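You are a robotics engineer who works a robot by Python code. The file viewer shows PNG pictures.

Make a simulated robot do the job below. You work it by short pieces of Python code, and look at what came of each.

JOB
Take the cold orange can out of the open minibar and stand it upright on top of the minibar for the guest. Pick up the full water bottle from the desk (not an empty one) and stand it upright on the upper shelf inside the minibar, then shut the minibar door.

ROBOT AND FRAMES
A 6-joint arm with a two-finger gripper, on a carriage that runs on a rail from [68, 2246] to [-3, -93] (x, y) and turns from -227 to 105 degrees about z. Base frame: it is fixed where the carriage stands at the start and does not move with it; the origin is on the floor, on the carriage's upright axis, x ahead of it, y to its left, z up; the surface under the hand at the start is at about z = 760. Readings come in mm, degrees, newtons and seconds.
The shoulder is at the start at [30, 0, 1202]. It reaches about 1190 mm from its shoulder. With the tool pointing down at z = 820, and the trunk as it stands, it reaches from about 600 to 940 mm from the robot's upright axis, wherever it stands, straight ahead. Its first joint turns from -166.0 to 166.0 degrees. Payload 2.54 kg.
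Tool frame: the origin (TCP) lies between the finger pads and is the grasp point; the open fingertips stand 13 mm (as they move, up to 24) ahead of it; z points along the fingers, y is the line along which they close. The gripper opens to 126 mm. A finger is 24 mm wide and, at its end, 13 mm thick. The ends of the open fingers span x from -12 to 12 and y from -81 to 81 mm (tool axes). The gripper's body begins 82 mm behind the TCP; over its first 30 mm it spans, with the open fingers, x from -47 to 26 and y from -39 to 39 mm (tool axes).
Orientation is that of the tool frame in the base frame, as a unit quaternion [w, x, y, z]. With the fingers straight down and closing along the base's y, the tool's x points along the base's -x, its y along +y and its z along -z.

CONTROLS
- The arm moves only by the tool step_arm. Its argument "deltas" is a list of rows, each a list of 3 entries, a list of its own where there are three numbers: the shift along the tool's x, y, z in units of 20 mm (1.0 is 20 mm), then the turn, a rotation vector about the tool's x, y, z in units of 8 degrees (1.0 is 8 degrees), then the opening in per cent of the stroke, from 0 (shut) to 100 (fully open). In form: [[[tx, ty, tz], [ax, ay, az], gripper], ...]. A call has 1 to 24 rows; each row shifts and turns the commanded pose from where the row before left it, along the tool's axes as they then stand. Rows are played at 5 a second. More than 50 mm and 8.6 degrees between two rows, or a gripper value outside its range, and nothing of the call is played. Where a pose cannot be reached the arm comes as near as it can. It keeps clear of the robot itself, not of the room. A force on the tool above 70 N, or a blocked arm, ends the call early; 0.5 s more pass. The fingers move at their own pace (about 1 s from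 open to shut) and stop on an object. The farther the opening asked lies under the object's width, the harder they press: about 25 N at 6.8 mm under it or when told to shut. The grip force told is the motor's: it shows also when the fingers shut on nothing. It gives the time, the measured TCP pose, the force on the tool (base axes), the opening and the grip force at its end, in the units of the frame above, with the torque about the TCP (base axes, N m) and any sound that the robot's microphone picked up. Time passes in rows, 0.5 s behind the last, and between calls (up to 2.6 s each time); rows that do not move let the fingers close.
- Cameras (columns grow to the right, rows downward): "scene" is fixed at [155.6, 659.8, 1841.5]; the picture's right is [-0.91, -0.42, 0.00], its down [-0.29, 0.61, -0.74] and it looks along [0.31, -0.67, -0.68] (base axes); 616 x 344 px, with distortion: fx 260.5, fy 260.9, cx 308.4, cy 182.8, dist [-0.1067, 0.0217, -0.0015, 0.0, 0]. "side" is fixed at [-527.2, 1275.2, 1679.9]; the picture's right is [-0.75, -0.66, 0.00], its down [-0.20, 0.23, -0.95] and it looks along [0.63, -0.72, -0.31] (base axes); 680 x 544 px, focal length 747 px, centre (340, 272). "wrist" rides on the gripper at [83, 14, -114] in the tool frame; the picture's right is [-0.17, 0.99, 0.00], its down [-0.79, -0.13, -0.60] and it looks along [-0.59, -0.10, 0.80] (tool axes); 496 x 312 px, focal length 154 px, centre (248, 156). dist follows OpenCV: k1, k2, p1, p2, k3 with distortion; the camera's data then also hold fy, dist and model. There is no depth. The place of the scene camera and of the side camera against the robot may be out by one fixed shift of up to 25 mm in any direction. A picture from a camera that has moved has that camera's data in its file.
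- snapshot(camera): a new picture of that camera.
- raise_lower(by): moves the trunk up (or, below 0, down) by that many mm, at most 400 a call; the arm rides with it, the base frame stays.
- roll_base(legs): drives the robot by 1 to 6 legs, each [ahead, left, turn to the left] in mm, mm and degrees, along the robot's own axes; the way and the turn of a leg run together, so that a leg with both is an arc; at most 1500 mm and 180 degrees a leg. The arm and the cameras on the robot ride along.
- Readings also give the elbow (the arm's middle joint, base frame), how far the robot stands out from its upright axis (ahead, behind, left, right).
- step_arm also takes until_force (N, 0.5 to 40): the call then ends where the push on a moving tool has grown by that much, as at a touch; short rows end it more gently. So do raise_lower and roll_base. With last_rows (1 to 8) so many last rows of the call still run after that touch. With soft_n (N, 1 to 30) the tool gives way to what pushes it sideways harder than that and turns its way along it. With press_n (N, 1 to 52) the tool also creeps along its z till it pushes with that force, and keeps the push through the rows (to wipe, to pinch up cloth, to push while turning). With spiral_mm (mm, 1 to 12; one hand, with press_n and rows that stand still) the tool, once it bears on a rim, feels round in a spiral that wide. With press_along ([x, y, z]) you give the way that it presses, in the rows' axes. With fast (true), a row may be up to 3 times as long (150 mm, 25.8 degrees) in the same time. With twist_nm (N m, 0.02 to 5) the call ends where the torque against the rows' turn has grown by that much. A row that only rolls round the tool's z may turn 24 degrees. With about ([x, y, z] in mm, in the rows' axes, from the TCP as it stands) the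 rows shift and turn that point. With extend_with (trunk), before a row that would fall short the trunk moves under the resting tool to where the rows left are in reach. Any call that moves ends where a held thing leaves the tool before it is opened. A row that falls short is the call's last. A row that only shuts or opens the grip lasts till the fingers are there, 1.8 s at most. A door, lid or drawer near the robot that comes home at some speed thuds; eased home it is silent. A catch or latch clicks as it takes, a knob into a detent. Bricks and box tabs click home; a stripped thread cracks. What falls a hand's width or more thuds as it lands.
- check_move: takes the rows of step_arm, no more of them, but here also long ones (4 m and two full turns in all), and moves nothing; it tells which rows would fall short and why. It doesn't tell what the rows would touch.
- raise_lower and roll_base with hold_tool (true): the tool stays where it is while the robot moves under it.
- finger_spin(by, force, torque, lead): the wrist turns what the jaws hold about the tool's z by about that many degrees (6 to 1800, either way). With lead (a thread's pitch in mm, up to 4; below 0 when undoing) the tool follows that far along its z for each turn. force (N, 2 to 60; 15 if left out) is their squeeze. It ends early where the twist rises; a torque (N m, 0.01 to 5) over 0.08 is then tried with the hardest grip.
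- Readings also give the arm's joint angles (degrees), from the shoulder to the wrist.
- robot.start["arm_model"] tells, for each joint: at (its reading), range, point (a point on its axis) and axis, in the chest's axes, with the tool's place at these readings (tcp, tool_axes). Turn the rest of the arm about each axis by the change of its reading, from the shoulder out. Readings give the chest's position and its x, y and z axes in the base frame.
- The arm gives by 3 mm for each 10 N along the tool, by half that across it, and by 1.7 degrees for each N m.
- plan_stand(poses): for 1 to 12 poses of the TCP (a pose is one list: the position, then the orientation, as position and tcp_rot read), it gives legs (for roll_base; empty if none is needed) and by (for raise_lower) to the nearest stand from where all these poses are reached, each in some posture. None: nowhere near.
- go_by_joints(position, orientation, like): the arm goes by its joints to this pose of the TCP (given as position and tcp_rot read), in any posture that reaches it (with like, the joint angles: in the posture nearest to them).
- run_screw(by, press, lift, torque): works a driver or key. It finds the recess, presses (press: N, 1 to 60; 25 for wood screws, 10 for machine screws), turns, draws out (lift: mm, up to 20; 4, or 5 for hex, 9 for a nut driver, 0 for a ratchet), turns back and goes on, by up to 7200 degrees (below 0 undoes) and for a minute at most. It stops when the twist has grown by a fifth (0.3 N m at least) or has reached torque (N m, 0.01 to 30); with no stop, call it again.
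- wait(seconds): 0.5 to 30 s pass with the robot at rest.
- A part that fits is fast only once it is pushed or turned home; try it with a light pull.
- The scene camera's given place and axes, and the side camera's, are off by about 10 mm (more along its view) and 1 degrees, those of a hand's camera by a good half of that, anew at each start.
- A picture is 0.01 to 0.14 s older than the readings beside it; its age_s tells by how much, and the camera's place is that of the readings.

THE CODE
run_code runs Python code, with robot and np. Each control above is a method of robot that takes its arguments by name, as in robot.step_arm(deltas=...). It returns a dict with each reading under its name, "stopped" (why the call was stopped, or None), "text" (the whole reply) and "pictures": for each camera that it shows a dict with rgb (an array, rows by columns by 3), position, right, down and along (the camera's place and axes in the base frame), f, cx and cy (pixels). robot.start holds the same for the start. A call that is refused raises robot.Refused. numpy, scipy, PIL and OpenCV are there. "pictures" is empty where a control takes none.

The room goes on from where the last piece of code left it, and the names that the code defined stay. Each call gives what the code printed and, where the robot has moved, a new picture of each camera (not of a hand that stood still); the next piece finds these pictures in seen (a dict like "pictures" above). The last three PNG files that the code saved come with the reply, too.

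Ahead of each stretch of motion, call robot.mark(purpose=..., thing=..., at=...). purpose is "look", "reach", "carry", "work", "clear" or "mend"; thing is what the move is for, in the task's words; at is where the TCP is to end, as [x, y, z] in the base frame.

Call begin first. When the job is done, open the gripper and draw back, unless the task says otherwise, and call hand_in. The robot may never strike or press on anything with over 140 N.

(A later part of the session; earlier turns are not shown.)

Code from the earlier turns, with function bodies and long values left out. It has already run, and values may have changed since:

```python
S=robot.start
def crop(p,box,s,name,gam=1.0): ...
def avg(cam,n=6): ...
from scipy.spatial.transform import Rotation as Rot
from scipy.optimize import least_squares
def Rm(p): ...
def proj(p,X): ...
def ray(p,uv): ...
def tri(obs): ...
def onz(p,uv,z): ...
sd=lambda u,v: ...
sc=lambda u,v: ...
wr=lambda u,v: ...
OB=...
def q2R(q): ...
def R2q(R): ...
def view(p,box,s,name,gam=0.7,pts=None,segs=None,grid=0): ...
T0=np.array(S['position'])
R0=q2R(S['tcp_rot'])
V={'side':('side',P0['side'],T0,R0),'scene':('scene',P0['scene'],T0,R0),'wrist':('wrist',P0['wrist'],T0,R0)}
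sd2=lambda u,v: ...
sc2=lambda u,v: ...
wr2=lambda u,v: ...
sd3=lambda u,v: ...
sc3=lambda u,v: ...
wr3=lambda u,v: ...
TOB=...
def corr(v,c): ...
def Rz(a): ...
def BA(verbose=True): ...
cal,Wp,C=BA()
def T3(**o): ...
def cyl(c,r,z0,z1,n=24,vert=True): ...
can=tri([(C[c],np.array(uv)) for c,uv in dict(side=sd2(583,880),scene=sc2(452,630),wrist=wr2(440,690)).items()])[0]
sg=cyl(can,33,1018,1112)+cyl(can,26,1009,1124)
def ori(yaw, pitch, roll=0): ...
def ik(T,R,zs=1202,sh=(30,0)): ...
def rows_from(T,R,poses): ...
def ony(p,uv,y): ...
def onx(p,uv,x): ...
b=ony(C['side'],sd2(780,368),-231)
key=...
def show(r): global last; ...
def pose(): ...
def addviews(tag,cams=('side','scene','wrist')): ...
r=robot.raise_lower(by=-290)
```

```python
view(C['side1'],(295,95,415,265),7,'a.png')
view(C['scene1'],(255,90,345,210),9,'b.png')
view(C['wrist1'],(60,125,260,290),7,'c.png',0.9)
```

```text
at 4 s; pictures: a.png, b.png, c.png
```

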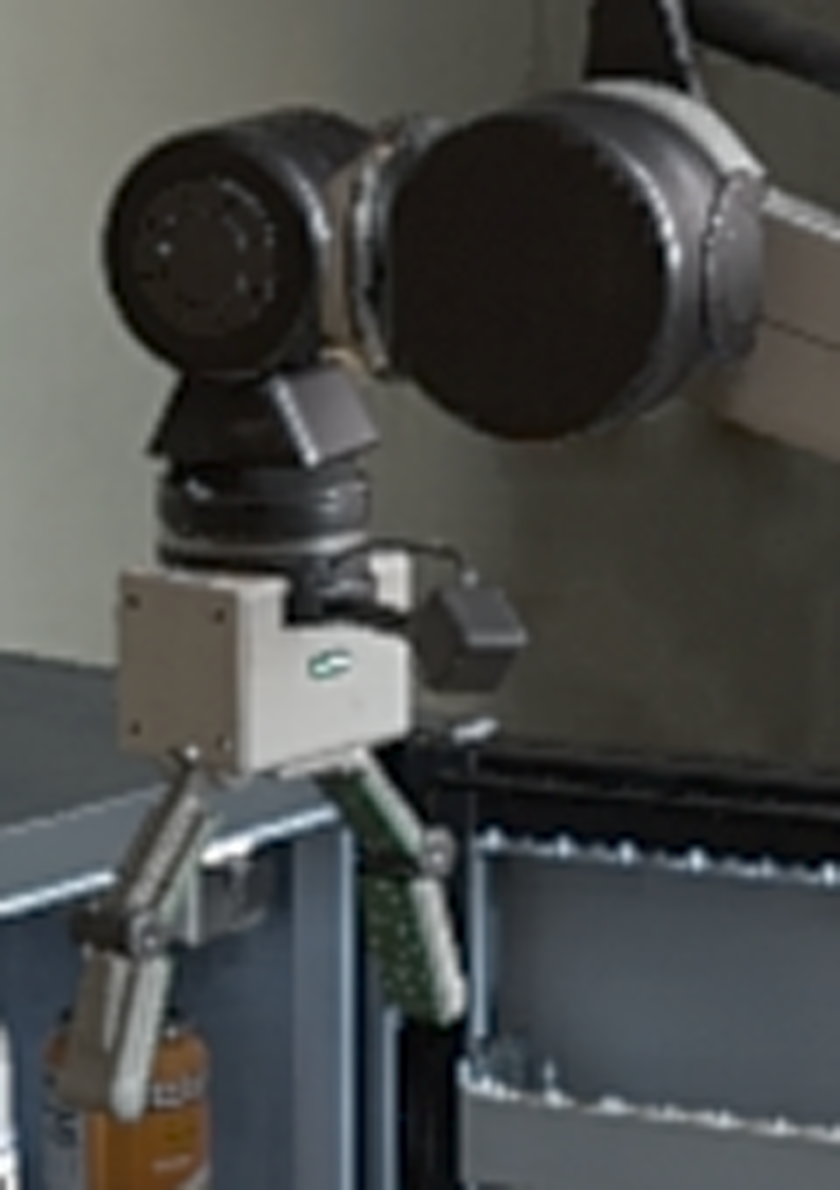

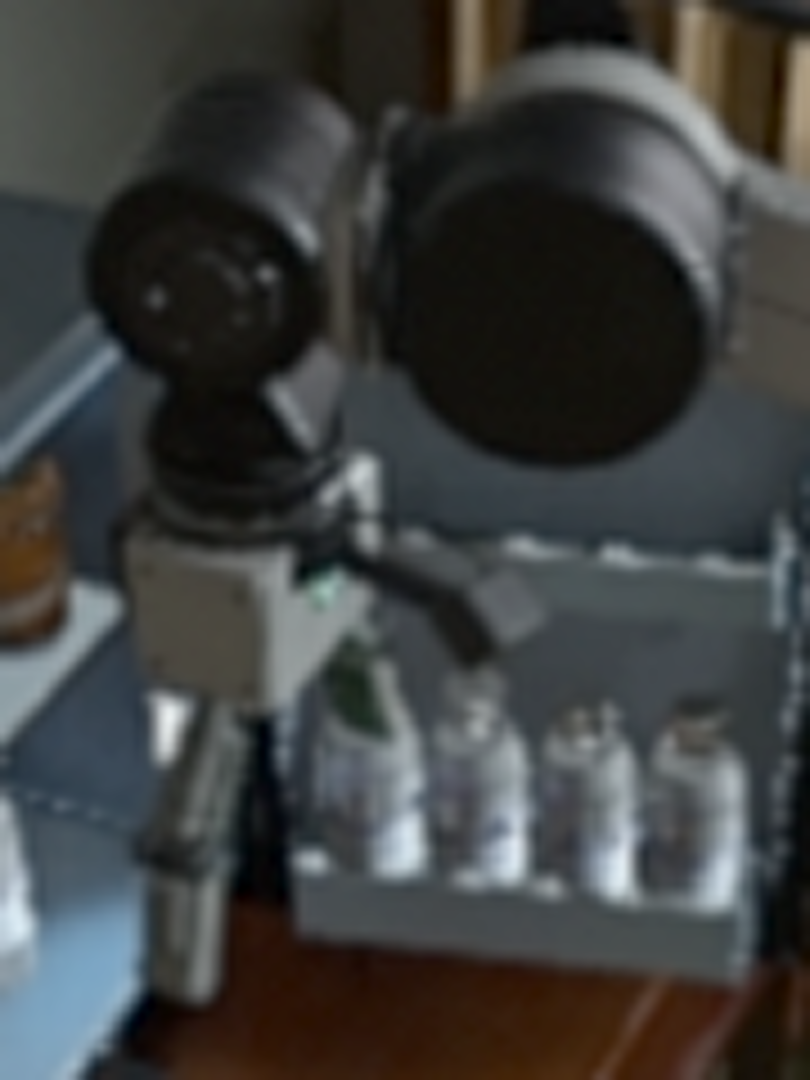

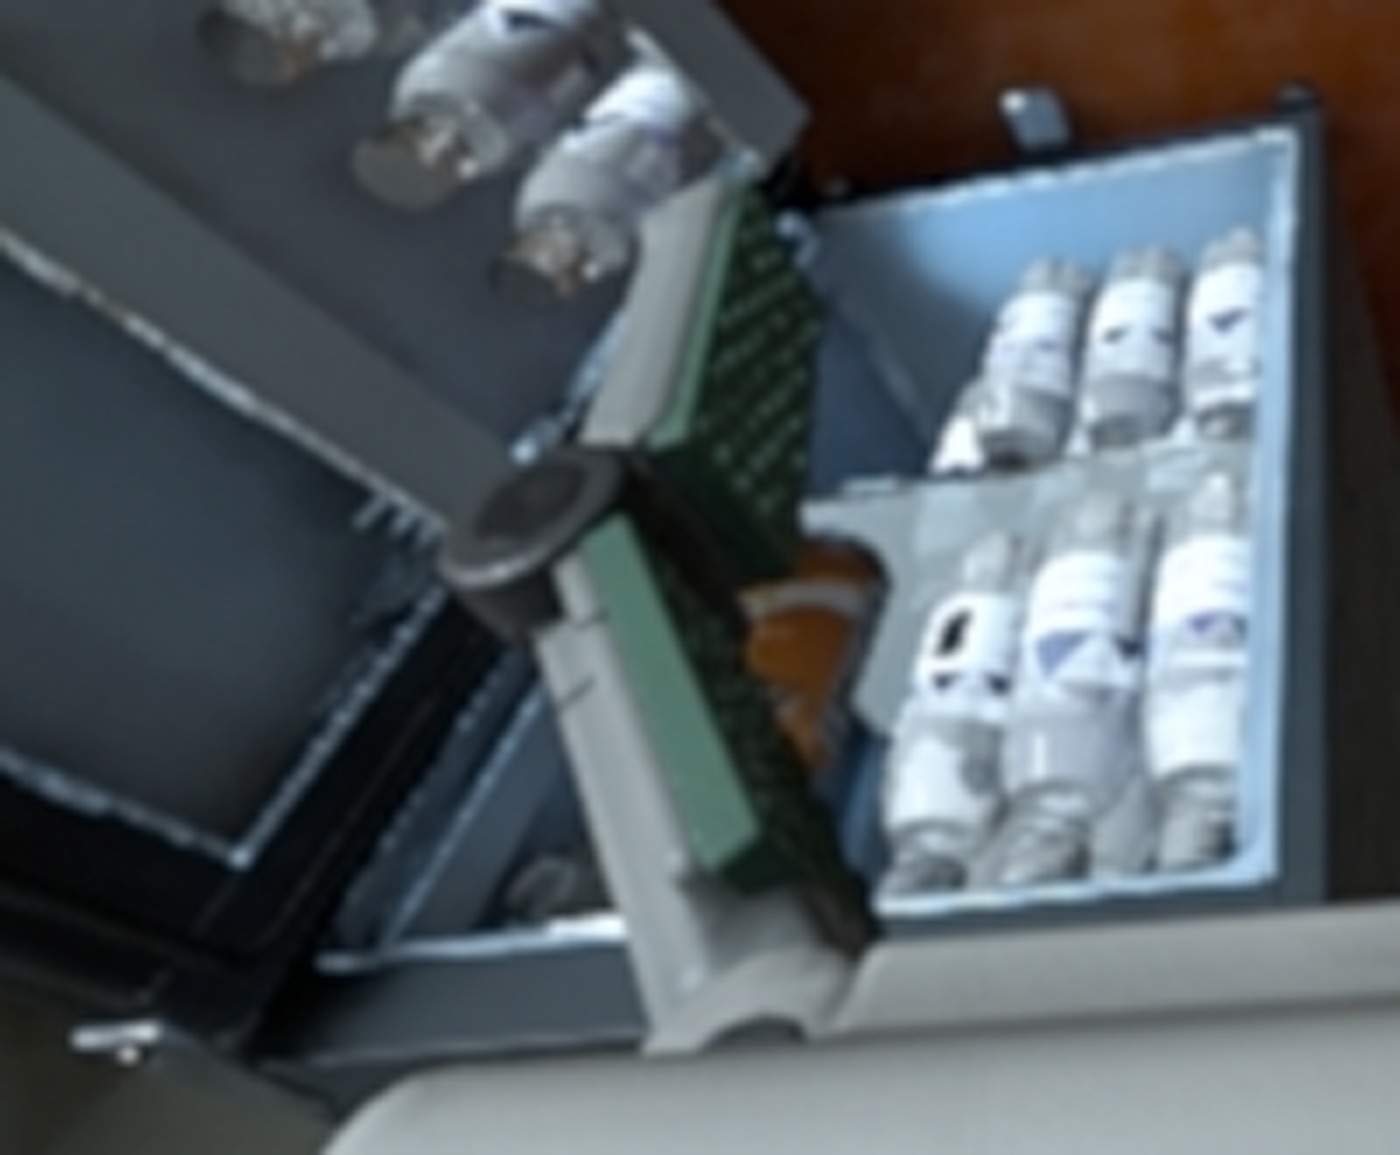

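```python
s1=lambda u,v:(295+u/7,95+v/7); c1=lambda u,v:(255+u/9,90+v/9); w1=lambda u,v:(60+u/7,125+v/7); w3=lambda u,v:(u/3,v/3)
TOB['k+']['side1']=s1(147,935); TOB['k-']['side1']=s1(438,853); TOB['t+-']['side1']=s1(440,1023); TOB['t++']['side1']=s1(143,1113)
TOB['led'].update(side1=s1(320,666),scene1=c1(322,592)); TOB['t++']['scene1']=c1(218,995)
OB['opTL']['wrist1']=w1(1277,882); OB['BFL']['wrist1']=w1(1320,108); OB['BFL'].pop('wrist')
OB['tab']['wrist1']=w1(1037,118); OB['hinge']['wrist1']=w1(117,1036); OB['cap']['wrist1']=w3(1122,231)
OB['deskFL']['wrist1']=w3(1241,143); OB['dcap4']['wrist1']=w3(207,331)
OB['bar3']=dict(side=sd2(397,775),scene=sc2(332,662),wrist=wr2(618,716),wrist1=w1(953,633))
OB['Lh']=dict(side=sd(798,728),scene=sc(830,622),wrist=wr(662,335),wrist1=w1(810,117))
OB['Lf']=dict(side=sd(1167,800),scene=sc(1120,657),wrist=wr(521,132),wrist1=w3(347,222))
OB['opTR']=dict(side=sd2(965,185),scene=sc2(690,168),wrist1=w1(315,965))
cal,Wp,C=BA()
from scipy.interpolate import PchipInterpolator
def path(way,step=35,turn=7,g=None,ease=True):
    # way: rows of [x,y,z,yaw,pitch,grip]; smooth curve through them, resampled into rows
    way=np.array(way,float); d=np.maximum(np.linalg.norm(np.diff(way[:,:3],axis=0),axis=1)/step,np.linalg.norm(np.diff(way[:,3:5],axis=0),axis=1)/turn)
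    f=PchipInterpolator(np.r_[0,np.cumsum(d)],way); t=np.linspace(0,d.sum(),600); Q=f(t)
    s=np.r_[0,np.cumsum(np.maximum(np.linalg.norm(np.diff(Q[:,:3],axis=0),axis=1)/step,np.linalg.norm(np.diff(Q[:,3:5],axis=0),axis=1)/turn))]
    n=1
    while True:
        w=np.array([min(1,(i+1)/3,(n-i)/3) for i in range(n)]) if ease else np.ones(n)
        if w.sum()>=s[-1]: break
        n+=1
    Q=f(np.interp(np.cumsum(w)/w.sum()*s[-1],s,t))
    return [(q[:3],ori(q[3],q[4]),q[5] if g is None else g) for q in Q]
T,R=pose()
ps=path([[*T,0,90,100],[590,-30,1150,-10,50,75],[700,-131,1090,-18,20,66]],g=66)
for p in ps: print(p[0].round(),ik(p[0],p[1],911))
print(robot.check_move(deltas=rows_from(T,R,ps))['text'])
```

```text
t+- wrist [ 1.6 -0.4]
   led scene [-1.1  0.3]
side [-8.7  5.8  2.9  0.1 -0.4 -0.2] +- [6.7 6.4 6.8 0.1 0.1 0.2]
scene [  4.4   0.6 -12.7  -0.1  -0.2  -0.4] +- [6.1 6.  7.1 0.2 0.1 0.3]
wrist [-6.3  2.1  9.3 -0.1  0.   0.3] +- [0.9 0.7 1.5 0.1 0.1 0.2]
common [ -5.8  14.8 -15. ] +- [6.6 6.8 7.4]
box [ 738.4   97.1 1241.     1.4  330.3  346.7  447.4] +- [2.3 2.1 2.1 0.5 3.7 3.6 2.2]
g [ 12.2  66.9 -42.4  70.7  12.   11.4] +- [0.8 0.8 1.3 0.8 1.1 0.5]
led [  25.7    3.6 -114.9] +- [2.5 3.1 1.6]
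doorT [ 399.7 -348.5 1237. ] +- [2.6 3.6 2.6]
cap [532.  447.3 928.3] +- [1.9 1.7 2.2]
lamp [ 771.7 -219.1  910.6] +- [4.5 4.8 4. ]
tab [722.8 -78.3 777.5] +- [3.6 3.5 3.9]
dcap4 [ 463.8 -278.3 1000.5] +- [2.4 3.4 2.9]
shR [ 795.2 -230.  1007.5] +- [4.8 5.2 3.9]
opTL [ 737.8   82.7 1216.1] +- [2.6 1.7 2.1]
hinge [ 708.4 -239.9 1244.4] +- [6.1 7.8 2.9]
deskBL [1095.6  646.8  758.1] +- [6.5 3.8 4.4]
deskFL [512.2 654.1 771.4] +- [ 3.4  9.8 11.7]
foot [745.8  83.6 760.6] +- [5.7 5.5 5.2]
bar3 [ 825.2  -90.7 1064.3] +- [3.9 3.4 3.1]
Lh [ 672.8 -183.6  826.1] +- [3.5 3.8 3.9]
Lf [ 418.5 -257.5  821.5] +- [2.5 3.3 3.3]
opTR [ 736.3 -222.8 1218.5] +- [6.8 7.9 3.4]
[ 489.  125. 1239.] [-16.  -4.  73.  -1.  88.  16.]
[ 498.  107. 1229.] [-14.  -6.  75.  -2.  84.  15.]
[ 512.   80. 1213.] [-11.  -8.  77.  -3.  78.  14.]
[ 528.   53. 1198.] [ -8. -10.  80.  -4.  72.  13.]
[ 546.   28. 1183.] [ -5. -12.  83.  -5.  65.  13.]
[ 564.    2. 1169.] [ -3. -13.  87.  -6.  59.  12.]
[ 584.  -22. 1155.] [ -0. -13.  91.  -7.  53.  12.]
[ 604.  -46. 1141.] [  2. -13.  95.  -9.  46.  13.]
[ 626.  -69. 1127.] [  4. -11. 100. -11.  40.  14.]
[ 650.  -91. 1114.] [  5.  -9. 106. -14.  34.  17.]
[ 674. -111. 1102.] [  7.  -5. 111. -19.  28.  21.]
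[ 691. -124. 1094.] [  7.  -2. 115. -23.  24.  25.]
[ 700. -131. 1090.] [  8.  -1. 117. -26.  22.  28.]
every row is in reach
at 4 s; pictures: scene, wrist, side
```

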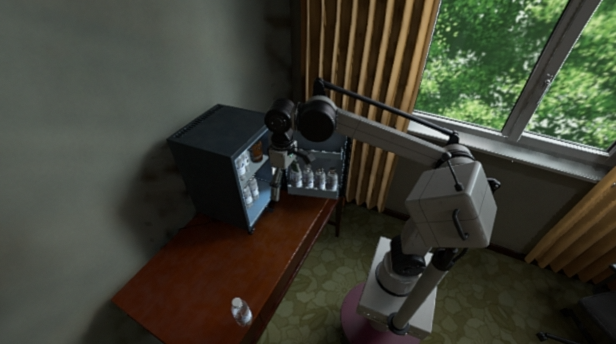

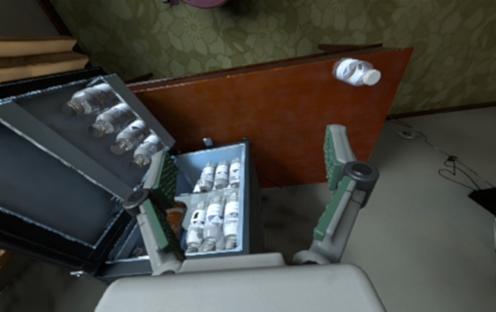

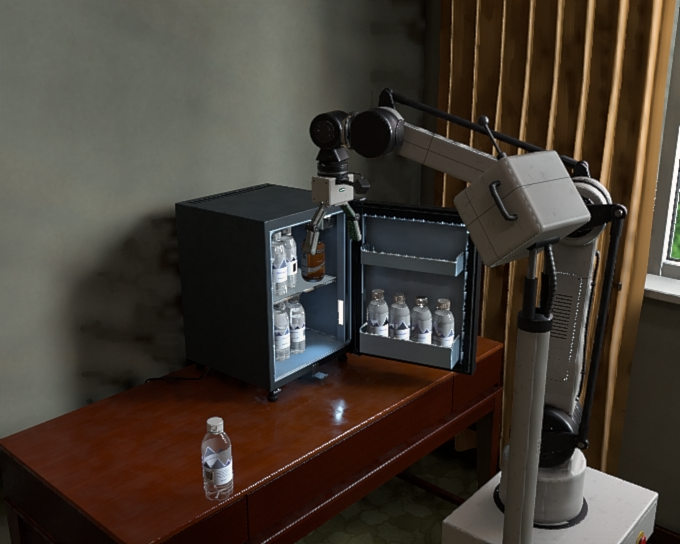

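```python
cmd=[*pose()]
def run(ps,**kw):
    global cmd
    assert len(ps)<=24,len(ps)
    r=robot.step_arm(deltas=rows_from(cmd[0],cmd[1],ps),**kw); show(r)
    cmd=[np.array(ps[-1][0],float),ps[-1][1]] if not r['stopped'] else [*pose()]
    T,R=pose(); print('err',(T-ps[-1][0]).round(1),np.degrees(Rot.from_matrix(R@ps[-1][1].T).as_rotvec()).round(2))
    return r
robot.mark(purpose='reach',thing='cold orange can',at=[835,-177,1068])
ps=path([[*T,0,90,100],[590,-15,1145,-10,50,75],[700,-113,1080,-18,20,66]],g=64)
r=run(ps)
addviews('2')
view(C['wrist2'],(0,0,496,312),3,'a.png',0.8)
view(C['side2'],(255,190,455,340),7,'b.png')
```

```text
{'stopped': None, 'clock': 7.0, 'position': [702.1, -112.3, 1080.3], 'tcp_rot': [0.568, 0.126, 0.808, -0.09], 'wrist_force': [0.8, -0.1, 0.3], 'moment': [-0.01, 0.01, -0.02], 'finger_gap': 78.9, 'grasp_force': 0.1, 'joint angles': [5.5, 0.0, 0.0, 118.8, -30.9, 23.2, 32.9], 'chest position': [-0.0, -0.1, 911.2]}
{"joints allow a turn about the tool's z of": [140.0, -200.0]}
err [2.1 0.7 0.3] [-0.2  -0.18  0.18]
at 7 s; pictures: scene, wrist, side, a.png, b.png
```

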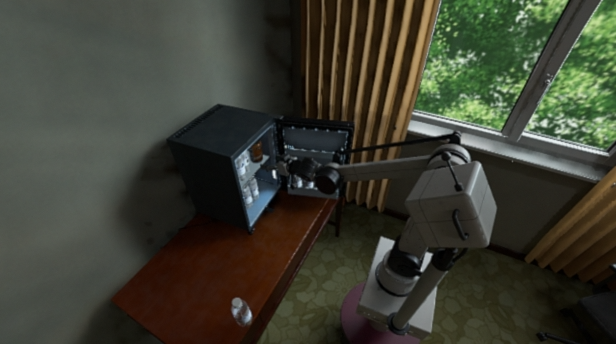

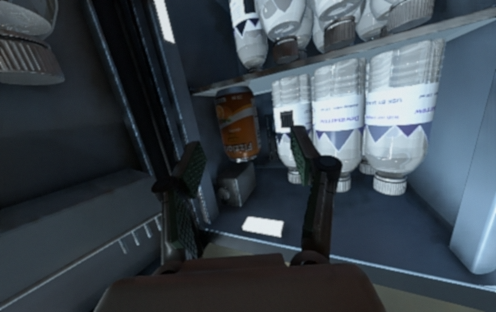

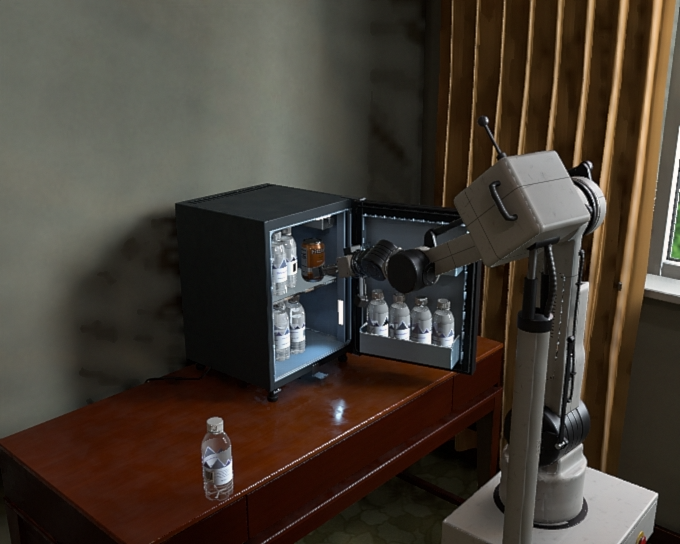

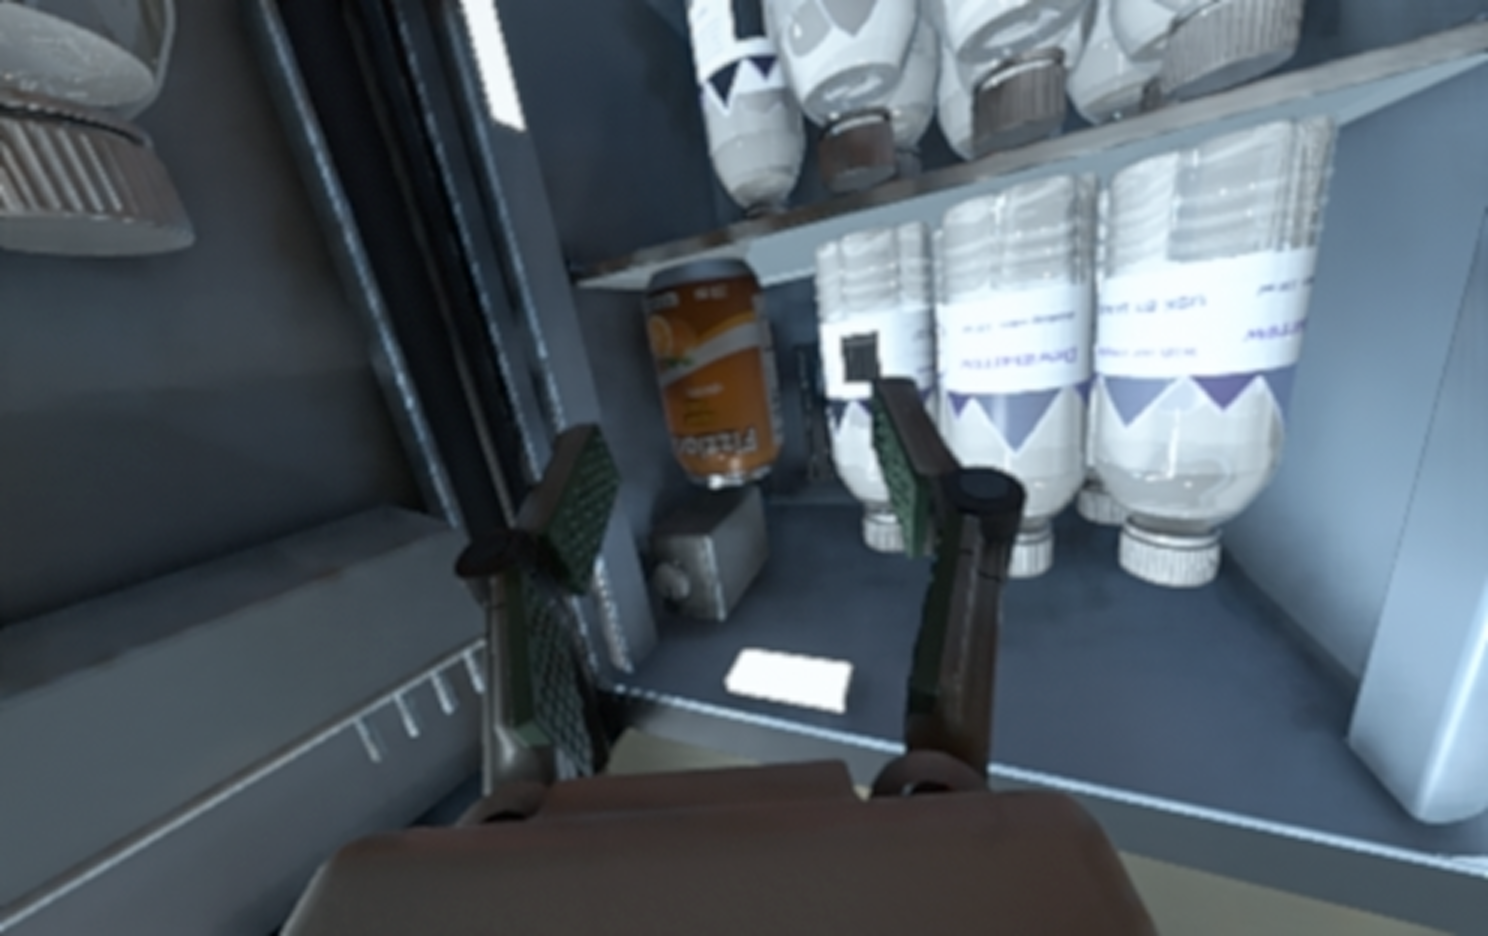

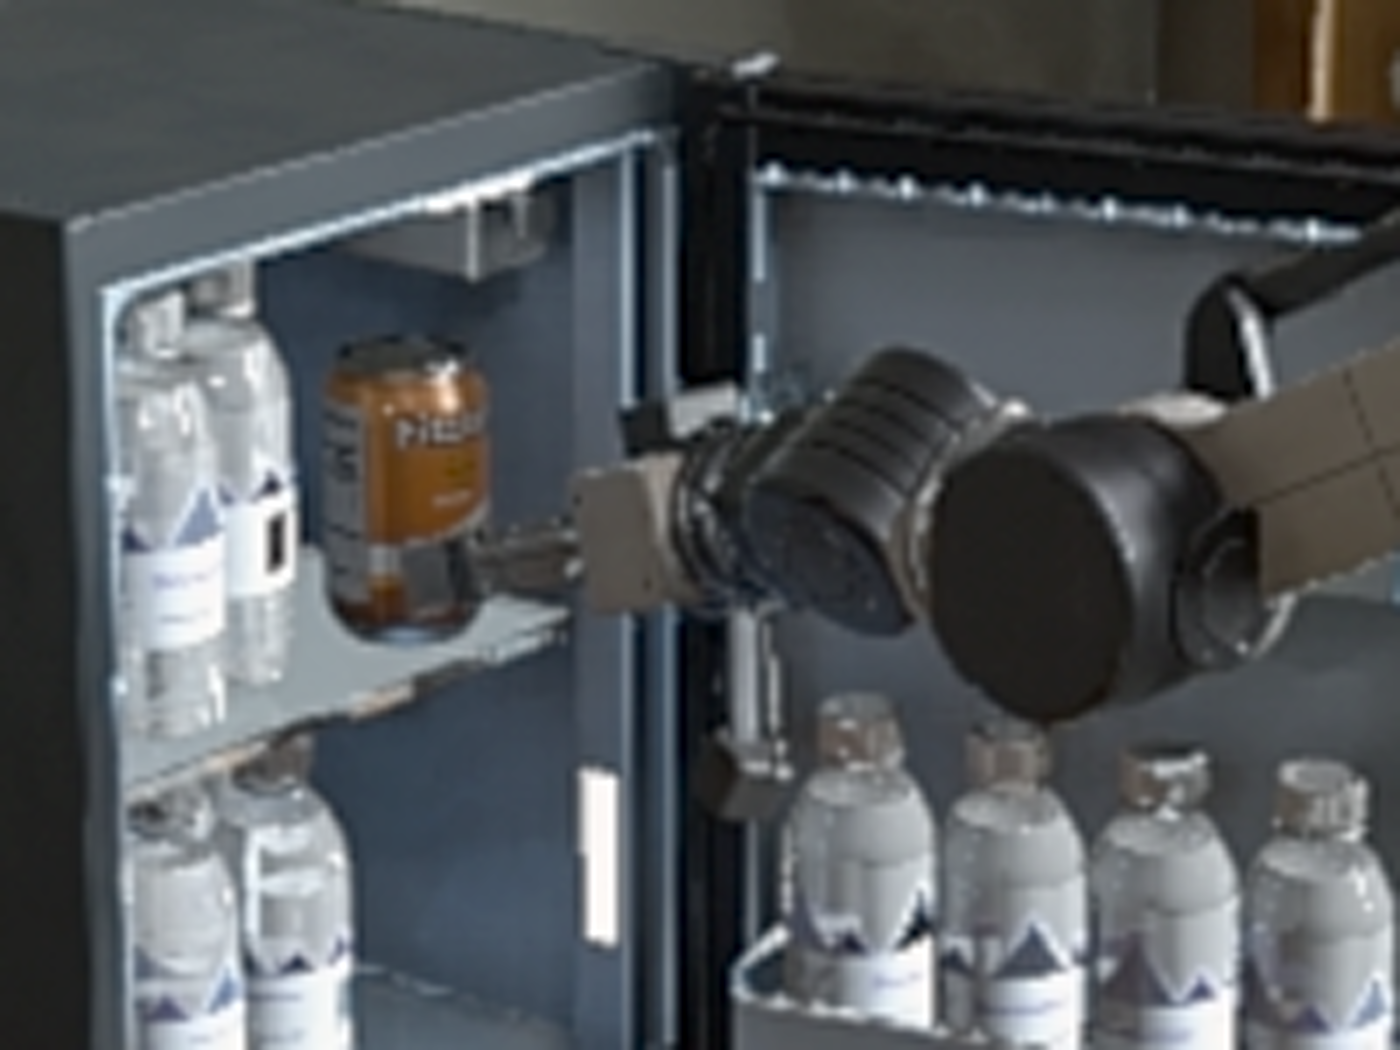

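```python
view(C['wrist2'],(140,60,350,250),7,'a.png',0.7)
view(C['wrist2'],(70,0,270,180),7,'b.png',0.7)
view(C['scene2'],(222,110,352,210),10,'c.png',0.6)
```

```text
at 7 s; pictures: a.png, b.png, c.png
```

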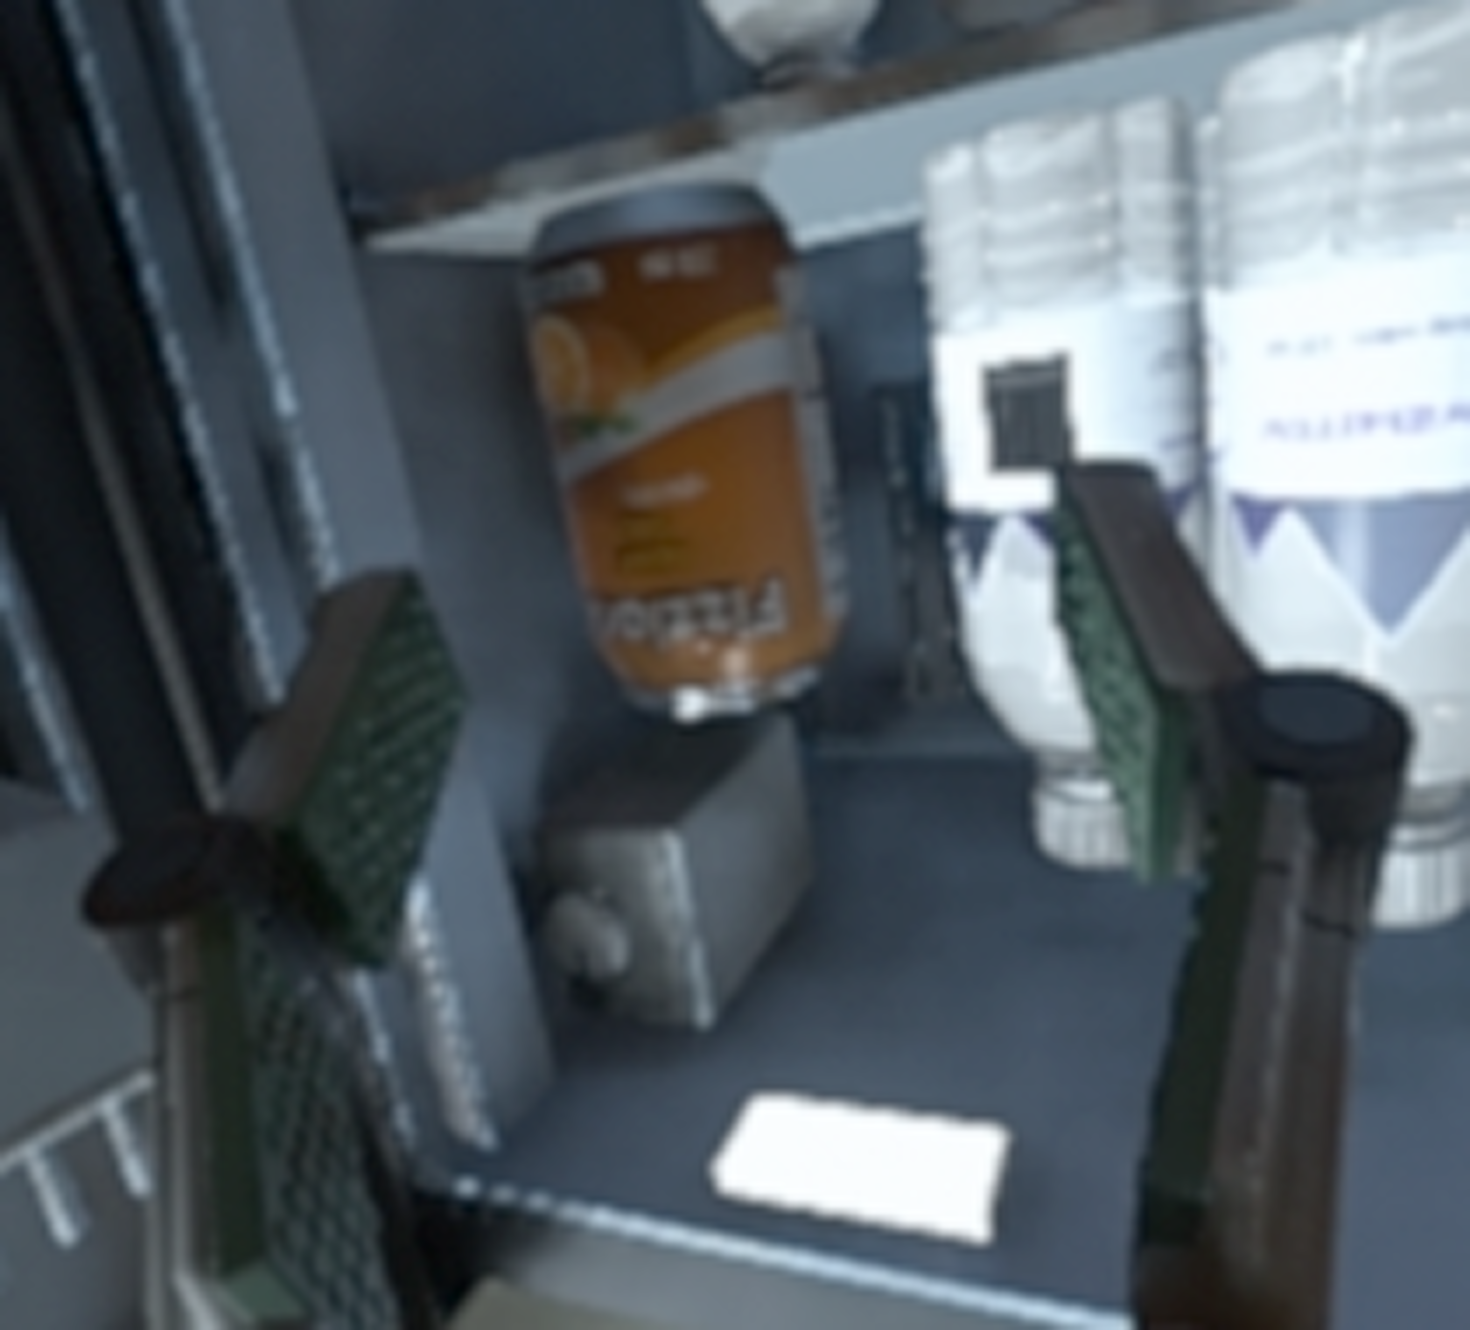

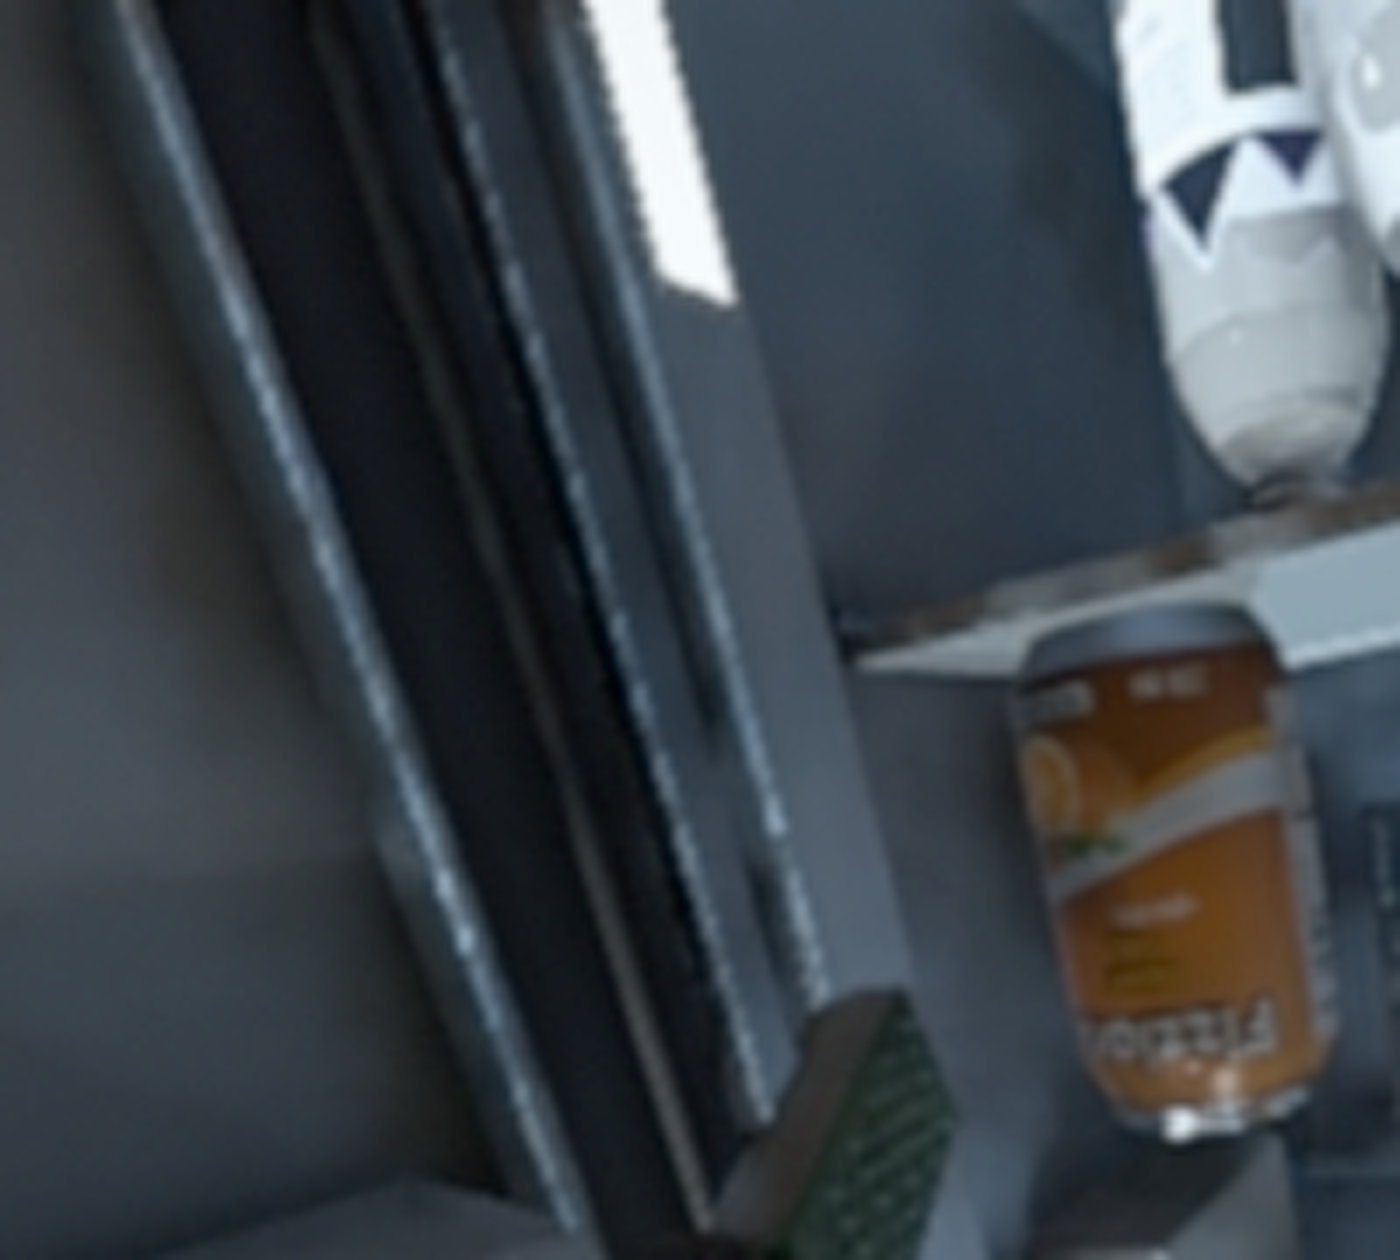

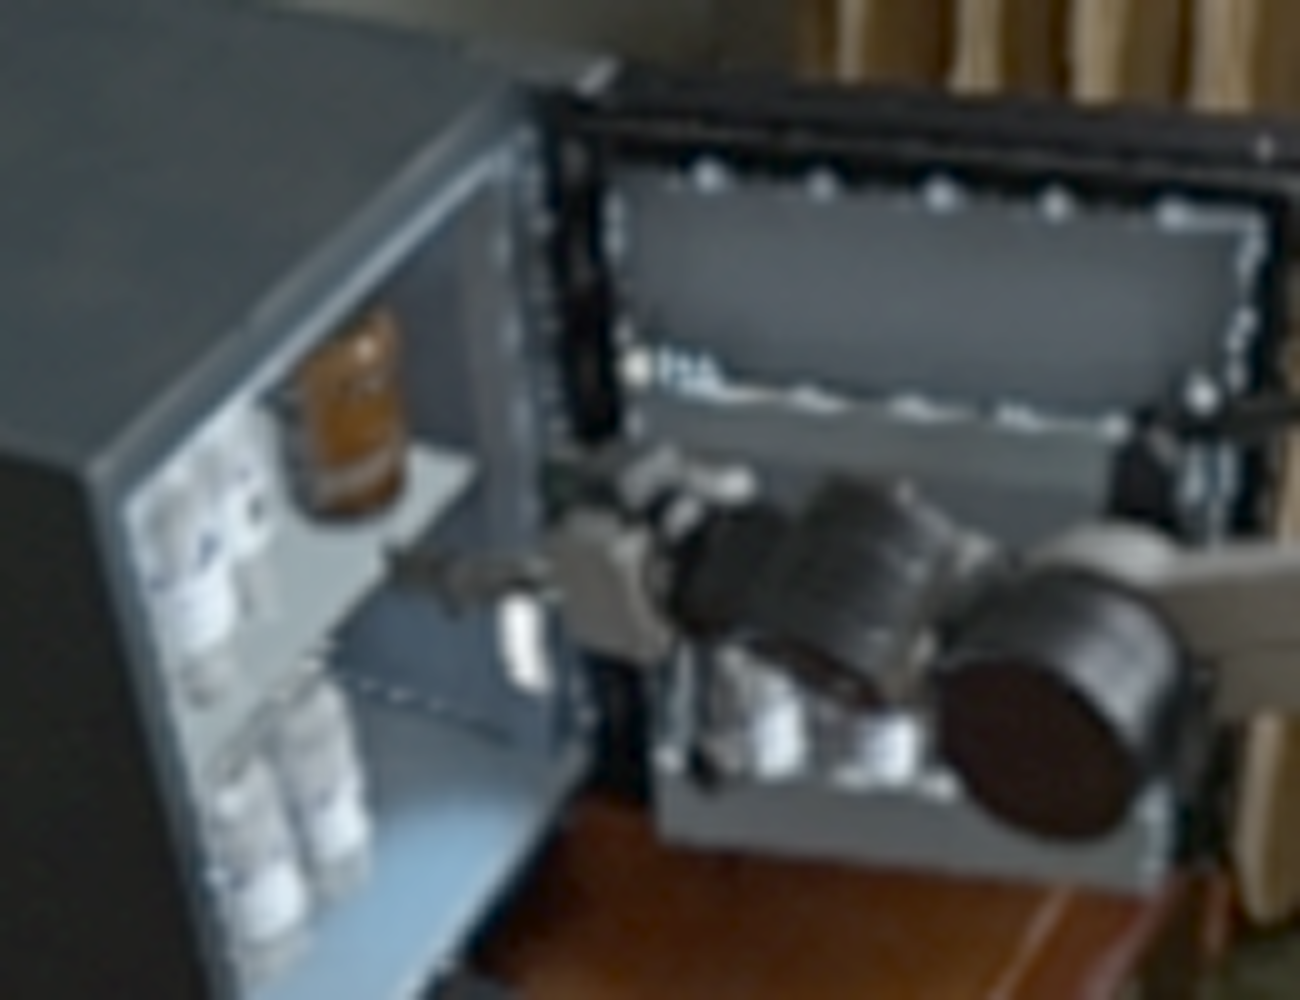

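```python
wa=lambda u,v:(140+u/7,60+v/7); wb=lambda u,v:(70+u/7,v/7); s2=lambda u,v:(255+u/7,190+v/7)
OB['shR']['wrist2']=wa(365,243); OB['bar3']['wrist2']=wa(1029,412)
OB['thermo']=dict(side=sd2(678,402),wrist2=wa(672,828))
OB['lampTb']=dict(side=s2(580,768),scene=sc2(642,738),wrist2=wb(739,306))
OB['lampTf']=dict(side=s2(617,772),scene=sc2(695,748),wrist2=wb(660,276))
OB['Uh']=dict(side=sd(803,375),scene=sc(815,395),wrist=wr(590,430),wrist2=w3(462,531))
cal,Wp,C=BA()
def fitcyl(obs,c0,r0,fixr=False):
    def res(x):
        r=[]
        for v,uv in obs:
            p=C[v]; d=ray(p,uv)[:2]; d=d/np.linalg.norm(d); w=x[:2]-p['position'][:2]
            r.append(abs(w[0]*d[1]-w[1]*d[0])-(r0 if fixr else x[2]))
        return r+[(x[2]-r0)*0.01]
    s=least_squares(res,[*c0,r0]); return s.x.round(1),np.round(s.fun,1)
canobs=[('wrist2',wa(522,300)),('wrist2',wa(588,620)),('wrist2',wa(803,270)),('wrist2',wa(850,600)),('side',sd2(462,600)),('side',sd2(700,600)),('side',sd2(467,840)),('side',sd2(703,820)),('scene',sc2(530,560)),('scene',sc2(368,600)),('wrist1',w1(884,600))]
print('can',fitcyl(canobs,[835,-177],33))
b3obs=[('wrist2',wa(928,340)),('wrist2',wa(945,500)),('wrist2',wa(1198,300)),('wrist2',wa(1203,480)),('side',sd2(423,720)),('side',sd2(425,820)),('wrist1',w1(918,650)),('wrist1',w1(1012,630)),('scene',sc2(358,650))]
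print('b3',fitcyl(b3obs,[850,-88],28))
print('rib top back',onz(C['wrist2'],wa(557,1085),1211).round(),'front',onz(C['wrist2'],wa(490,1150),1211).round())
print('thermo top',onx(C['wrist2'],wa(705,1028),Wp['thermo'][0]).round(),'back',onz(C['wrist2'],wa(790,700),Wp['thermo'][2]).round(),'right',onz(C['wrist2'],wa(540,830),Wp['thermo'][2]).round())
print('shelf edge',[onz(C['side'],sd2(u,v),Wp['shR'][2]).round() for u,v in((190,1125),(500,995),(812,873))])
T,R=pose()
def tool_pt(v,uv,x):
    p=C[v];T,R=V[v][2:]; o=R.T@(p['position']-T); d=R.T@ray(p,uv); return (o+d*(x-o[0])/d[0]).round(1)
for n,uv,x in(('tip-',(412,572),11.4),('tip- far',(467,700),-11.4),('tip- outer',(325,595),11.4),('pad base-',(275,845),11.4),('pad base- far',(385,960),-11.4),('kn-',(155,860),12.2),('kn- outer',(82,905),12.2),('tip+',(1058,468),11.4),('tip+ outer',(1152,470),11.4),('padbase+',(1150,700),11.4),('padbase+far',(1142,882),-11.4),('kn+',(1318,712),12.2),('kn+ outer',(1408,722),12.2)):
    print(n,tool_pt('wrist2',wa(*uv),x))
```

```text
t+- wrist [ 1.6 -0.1]
   led scene [-1.1  0.3]
side [-7.6  6.7  2.8  0.1 -0.4 -0.3] +- [6.2 6.3 6.7 0.1 0.1 0.1]
scene [  4.    0.2 -12.5  -0.1  -0.2  -0.4] +- [5.9 6.1 6.9 0.2 0.1 0.2]
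wrist [-5.9  2.3  8.7 -0.1  0.   0.3] +- [0.8 0.5 1.2 0.1 0.1 0.1]
common [ -5.2  15.8 -15.2] +- [6.2 6.5 7.2]
box [ 738.    97.  1241.6    1.3  330.4  346.8  447.3] +- [2.1 1.8 1.6 0.5 3.6 3.6 2.2]
g [ 12.3  67.2 -42.8  71.   11.9  11.5] +- [0.8 0.7 1.1 0.7 1.  0.5]
led [  25.8    3.6 -115.2] +- [2.5 3.1 1.5]
doorT [ 398.8 -348.4 1237.5] +- [1.7 3.6 2.2]
cap [532.  447.5 928.9] +- [1.7 1.6 2. ]
lamp [ 770.9 -219.4  911.2] +- [4.1 4.6 3.4]
tab [722.2 -78.4 778.1] +- [3.3 3.3 3.3]
dcap4 [ 463.  -278.2 1001. ] +- [1.7 3.4 2.5]
shR [ 794.1 -227.3 1008.6] +- [3.4 3.1 1.3]
opTL [ 737.5   82.5 1216.6] +- [2.5 1.5 1.8]
hinge [ 708.1 -240.9 1244.7] +- [6.  7.8 2.6]
deskBL [1095.9  645.9  758.8] +- [6.3 2.9 4.2]
deskFL [512.4 654.3 771.9] +- [ 3.1  9.7 11.6]
foot [745.9  83.  760.9] +- [5.6 5.3 4.9]
bar3 [ 825.3  -92.8 1065.1] +- [2.1 1.2 1.2]
Lh [ 672.  -183.7  826.7] +- [3.1 3.6 3.3]
Lf [ 417.8 -257.3  822. ] +- [1.9 3.2 2.8]
opTR [ 736.1 -223.8 1218.7] +- [6.5 7.8 3.1]
thermo [ 805.  -186.  1153.8] +- [2.5 1.9 1.4]
lampTb [ 789.3 -229.2  941.4] +- [6.  5.4 3.2]
lampTf [ 763.  -222.5  946.3] +- [7.  6.7 4. ]
Uh [ 667.8 -184.1 1084.8] +- [1.6 2.1 1. ]
can (array([ 833.6, -176.2,   32.9]), array([ 0.1,  0.5,  0.3,  0.5,  0.9, -0. ,  1.1, -0. , -0.6, -1.5, -1.3, -0. ]))
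b3 (array([841. , -88.4,  24.1]), array([ 3.3,  3.5,  4.5,  3.9, -3.1, -3.2, -0.9, -7.9, -0.1, -0. ]))
rib top back [ 775. -216. 1211.] front [ 751. -220. 1211.]
thermo top [ 805. -188. 1213.] back [ 898. -187. 1154.] right [ 802. -224. 1154.]
shelf edge [array([ 780.,   34., 1009.]), array([ 789.,  -93., 1009.]), array([ 794., -228., 1009.])]
tip- [ 11.4 -42.1  15.5]
tip- far [-11.4 -42.9  17.4]
tip- outer [ 11.4 -53.2  13. ]
pad base- [ 11.4 -42.5 -33.5]
pad base- far [-11.4 -41.9 -29. ]
kn- [ 12.2 -53.8 -34.3]
kn- outer [ 12.2 -58.6 -39. ]
tip+ [11.4 41.  16.5]
tip+ outer [11.4 51.1 12.4]
padbase+ [ 11.4  38.9 -29.3]
padbase+far [-11.4  38.8 -30.4]
kn+ [ 12.2  51.1 -34.7]
kn+ outer [ 12.2  57.1 -37.2]
at 7 s; pictures: none, as the robot has not moved
```

```python
for k in('lampTb','lampTf'): OB.pop(k)
cal,Wp,C=BA(False)
print(Wp['shR'].round(1),Wp['thermo'].round(1),cal['box'].round(1))
print('can',fitcyl(canobs,[835,-177],33))
b3obs.pop(7); print('b3',fitcyl(b3obs,[850,-90],28))
print('left rib',[onz(C['wrist2'],w3(*uv),1212).round() for uv in((1350,742),(1425,820))],'left wall',[onz(C['wrist2'],w3(*uv),1212).round() for uv in((1230,560),(1355,685))])
print('top front trim',[onz(C['wrist2'],w3(*uv),1214).round() for uv in((620,688),(900,748),(1000,771),(1440,860))])
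print('shelf left junction',[onz(C['wrist2'],w3(*uv),1008.6).round() for uv in((1340,125),(1487,58))])
print('shelf right junction',[onz(C['wrist'],wr2(*uv),1008.6).round() for uv in((268,610),(325,715))],[onz(C['side'],sd2(*uv),1008.6).round() for uv in((700,842),(435,778))],onz(C['scene'],sc2(535,578),1008.6).round())
def clear(T,yaw,op,obj=(833.6,-176.2,33),b3=(850,-90.5,28.5),wall=-227):
    a=np.array([np.cos(np.radians(yaw)),np.sin(np.radians(yaw))]); n=np.array([-a[1],a[0]]); h=op/2; out={}
    def F(s):
        th=np.linspace(0,2*np.pi,40)
        Q=[(z,h) for z in np.linspace(-30,21,30)]+[(z,h+13) for z in np.linspace(-30,17,30)]+[(22,h+7)]+[(-33+9*np.cos(t),h+12.5+7.5*np.sin(t)) for t in th]
        return np.array([T[:2]+z*a+s*y*n for z,y in Q])
    Rr,L=F(-1),F(1)
    rib=np.hypot(np.maximum(0,np.maximum(751-Rr[:,0],Rr[:,0]-777)),np.maximum(Rr[:,1]+217,0)).min()
    dd=lambda Q,o:np.linalg.norm(Q-o[:2],axis=1).min()-o[2]
    return dict(wall=round(Rr[:,1].min()-wall,1),rib=round(rib,1),objR=round(dd(Rr,obj),1),objL=round(dd(L,obj),1),b3=round(dd(L,b3),1))
for yaw in(-14,-18,-21,-24,-28):
    a=np.array([np.cos(np.radians(yaw)),np.sin(np.radians(yaw))]); n=np.array([-a[1],a[0]])
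    for d in(2,7):
        Tt=np.array([833.6,-176.2])-d*a+2*n; print(yaw,d,Tt.round(1),{k:float(v) for k,v in clear(Tt,yaw,74).items()})
```

```text
[ 795.  -228.3 1008.6] [ 805.6 -186.4 1154.3] [ 738.    97.  1242.2    1.3  330.5  346.9  447.1]
can (array([ 833.6, -176.2,   32.9]), array([ 0.2,  0.6,  0.3,  0.5,  1. , -0.2,  1.2, -0.2, -0.4, -1.7, -1.3, -0. ]))
b3 (array([851. , -88.9,  28.9]), array([ 0.2,  0.4,  0.2, -0.3, -1.1, -1.2, -0.8,  2.6,  0. ]))
left rib [array([ 772.,   67., 1212.]), array([ 744.,   67., 1212.])] left wall [array([ 900.,   90., 1212.]), array([ 802.,   85., 1212.])]
top front trim [array([ 743., -221., 1214.]), array([ 738.,  -79., 1214.]), array([ 736.,  -44., 1214.]), array([ 734.,   63., 1214.])]
shelf left junction [array([ 849.,   77., 1009.]), array([ 793.,   73., 1009.])]
shelf right junction [array([ 792., -231., 1009.]), array([ 844., -230., 1009.])] [array([ 840., -231., 1009.]), array([ 943., -227., 1009.])] [ 833. -231. 1009.]
-14 2 [ 832.1 -173.8] {'wall': 0.6, 'rib': 3.0, 'objR': 2.0, 'objL': 6.0, 'b3': 6.6}
-14 7 [ 827.3 -172.6] {'wall': 1.8, 'rib': 0.1, 'objR': 2.0, 'objL': 6.0, 'b3': 6.6}
-18 2 [ 832.3 -173.7] {'wall': 0.5, 'rib': 2.9, 'objR': 2.0, 'objL': 6.0, 'b3': 6.1}
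-18 7 [ 827.6 -172.1] {'wall': 2.1, 'rib': 1.6, 'objR': 2.0, 'objL': 6.0, 'b3': 6.1}
-21 2 [ 832.4 -173.6] {'wall': 0.6, 'rib': 3.8, 'objR': 2.0, 'objL': 6.0, 'b3': 3.2}
-21 7 [ 827.8 -171.8] {'wall': 2.4, 'rib': 3.5, 'objR': 2.0, 'objL': 6.0, 'b3': 5.4}
-24 2 [ 832.6 -173.6] {'wall': 0.8, 'rib': 5.3, 'objR': 2.0, 'objL': 6.0, 'b3': 0.5}
-24 7 [ 828.  -171.5] {'wall': 2.9, 'rib': 6.1, 'objR': 2.0, 'objL': 6.0, 'b3': 2.6}
-28 2 [ 832.8 -173.5] {'wall': 1.4, 'rib': 8.1, 'objR': 2.0, 'objL': 6.0, 'b3': -2.9}
-28 7 [ 828.4 -171.1] {'wall': 3.7, 'rib': 9.8, 'objR': 2.0, 'objL': 6.0, 'b3': -1.3}
at 7 s; pictures: none, as the robot has not moved
```

```python
robot.mark(purpose='reach',thing='cold orange can',at=[830,-173,1066])
ps=path([[*cmd[0],-18,20,60],[745,-139,1070,-19.5,20,60],[786,-157.5,1066,-20,20,60]],step=25,g=60.5)
r=run(ps)
addviews('3')
sg=cyl([833.6,-176.2],33,1018,1112)
view(C['wrist3'],(110,0,370,250),6,'a.png',0.65,segs=sg)
view(C['side3'],(255,190,405,320),8,'b.png')
```

```text
{'stopped': None, 'clock': 8.6, 'position': [787.1, -158.8, 1065.5], 'tcp_rot': [0.567, 0.141, 0.805, -0.1], 'wrist_force': [0.1, 0.7, 0.4], 'moment': [0.05, 0.04, 0.05], 'finger_gap': 75.0, 'grasp_force': 0.1, 'joint angles': [8.6, 12.3, 0.0, 119.2, -28.7, 22.7, 30.6], 'chest position': [-0.1, -0.1, 911.2]}
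{"joints allow a turn about the tool's z of": [140.0, -200.0]}
err [ 1.1 -1.3 -0.5] [-0.17 -0.29  0.09]
at 9 s; pictures: scene, wrist, side, a.png, b.png
```

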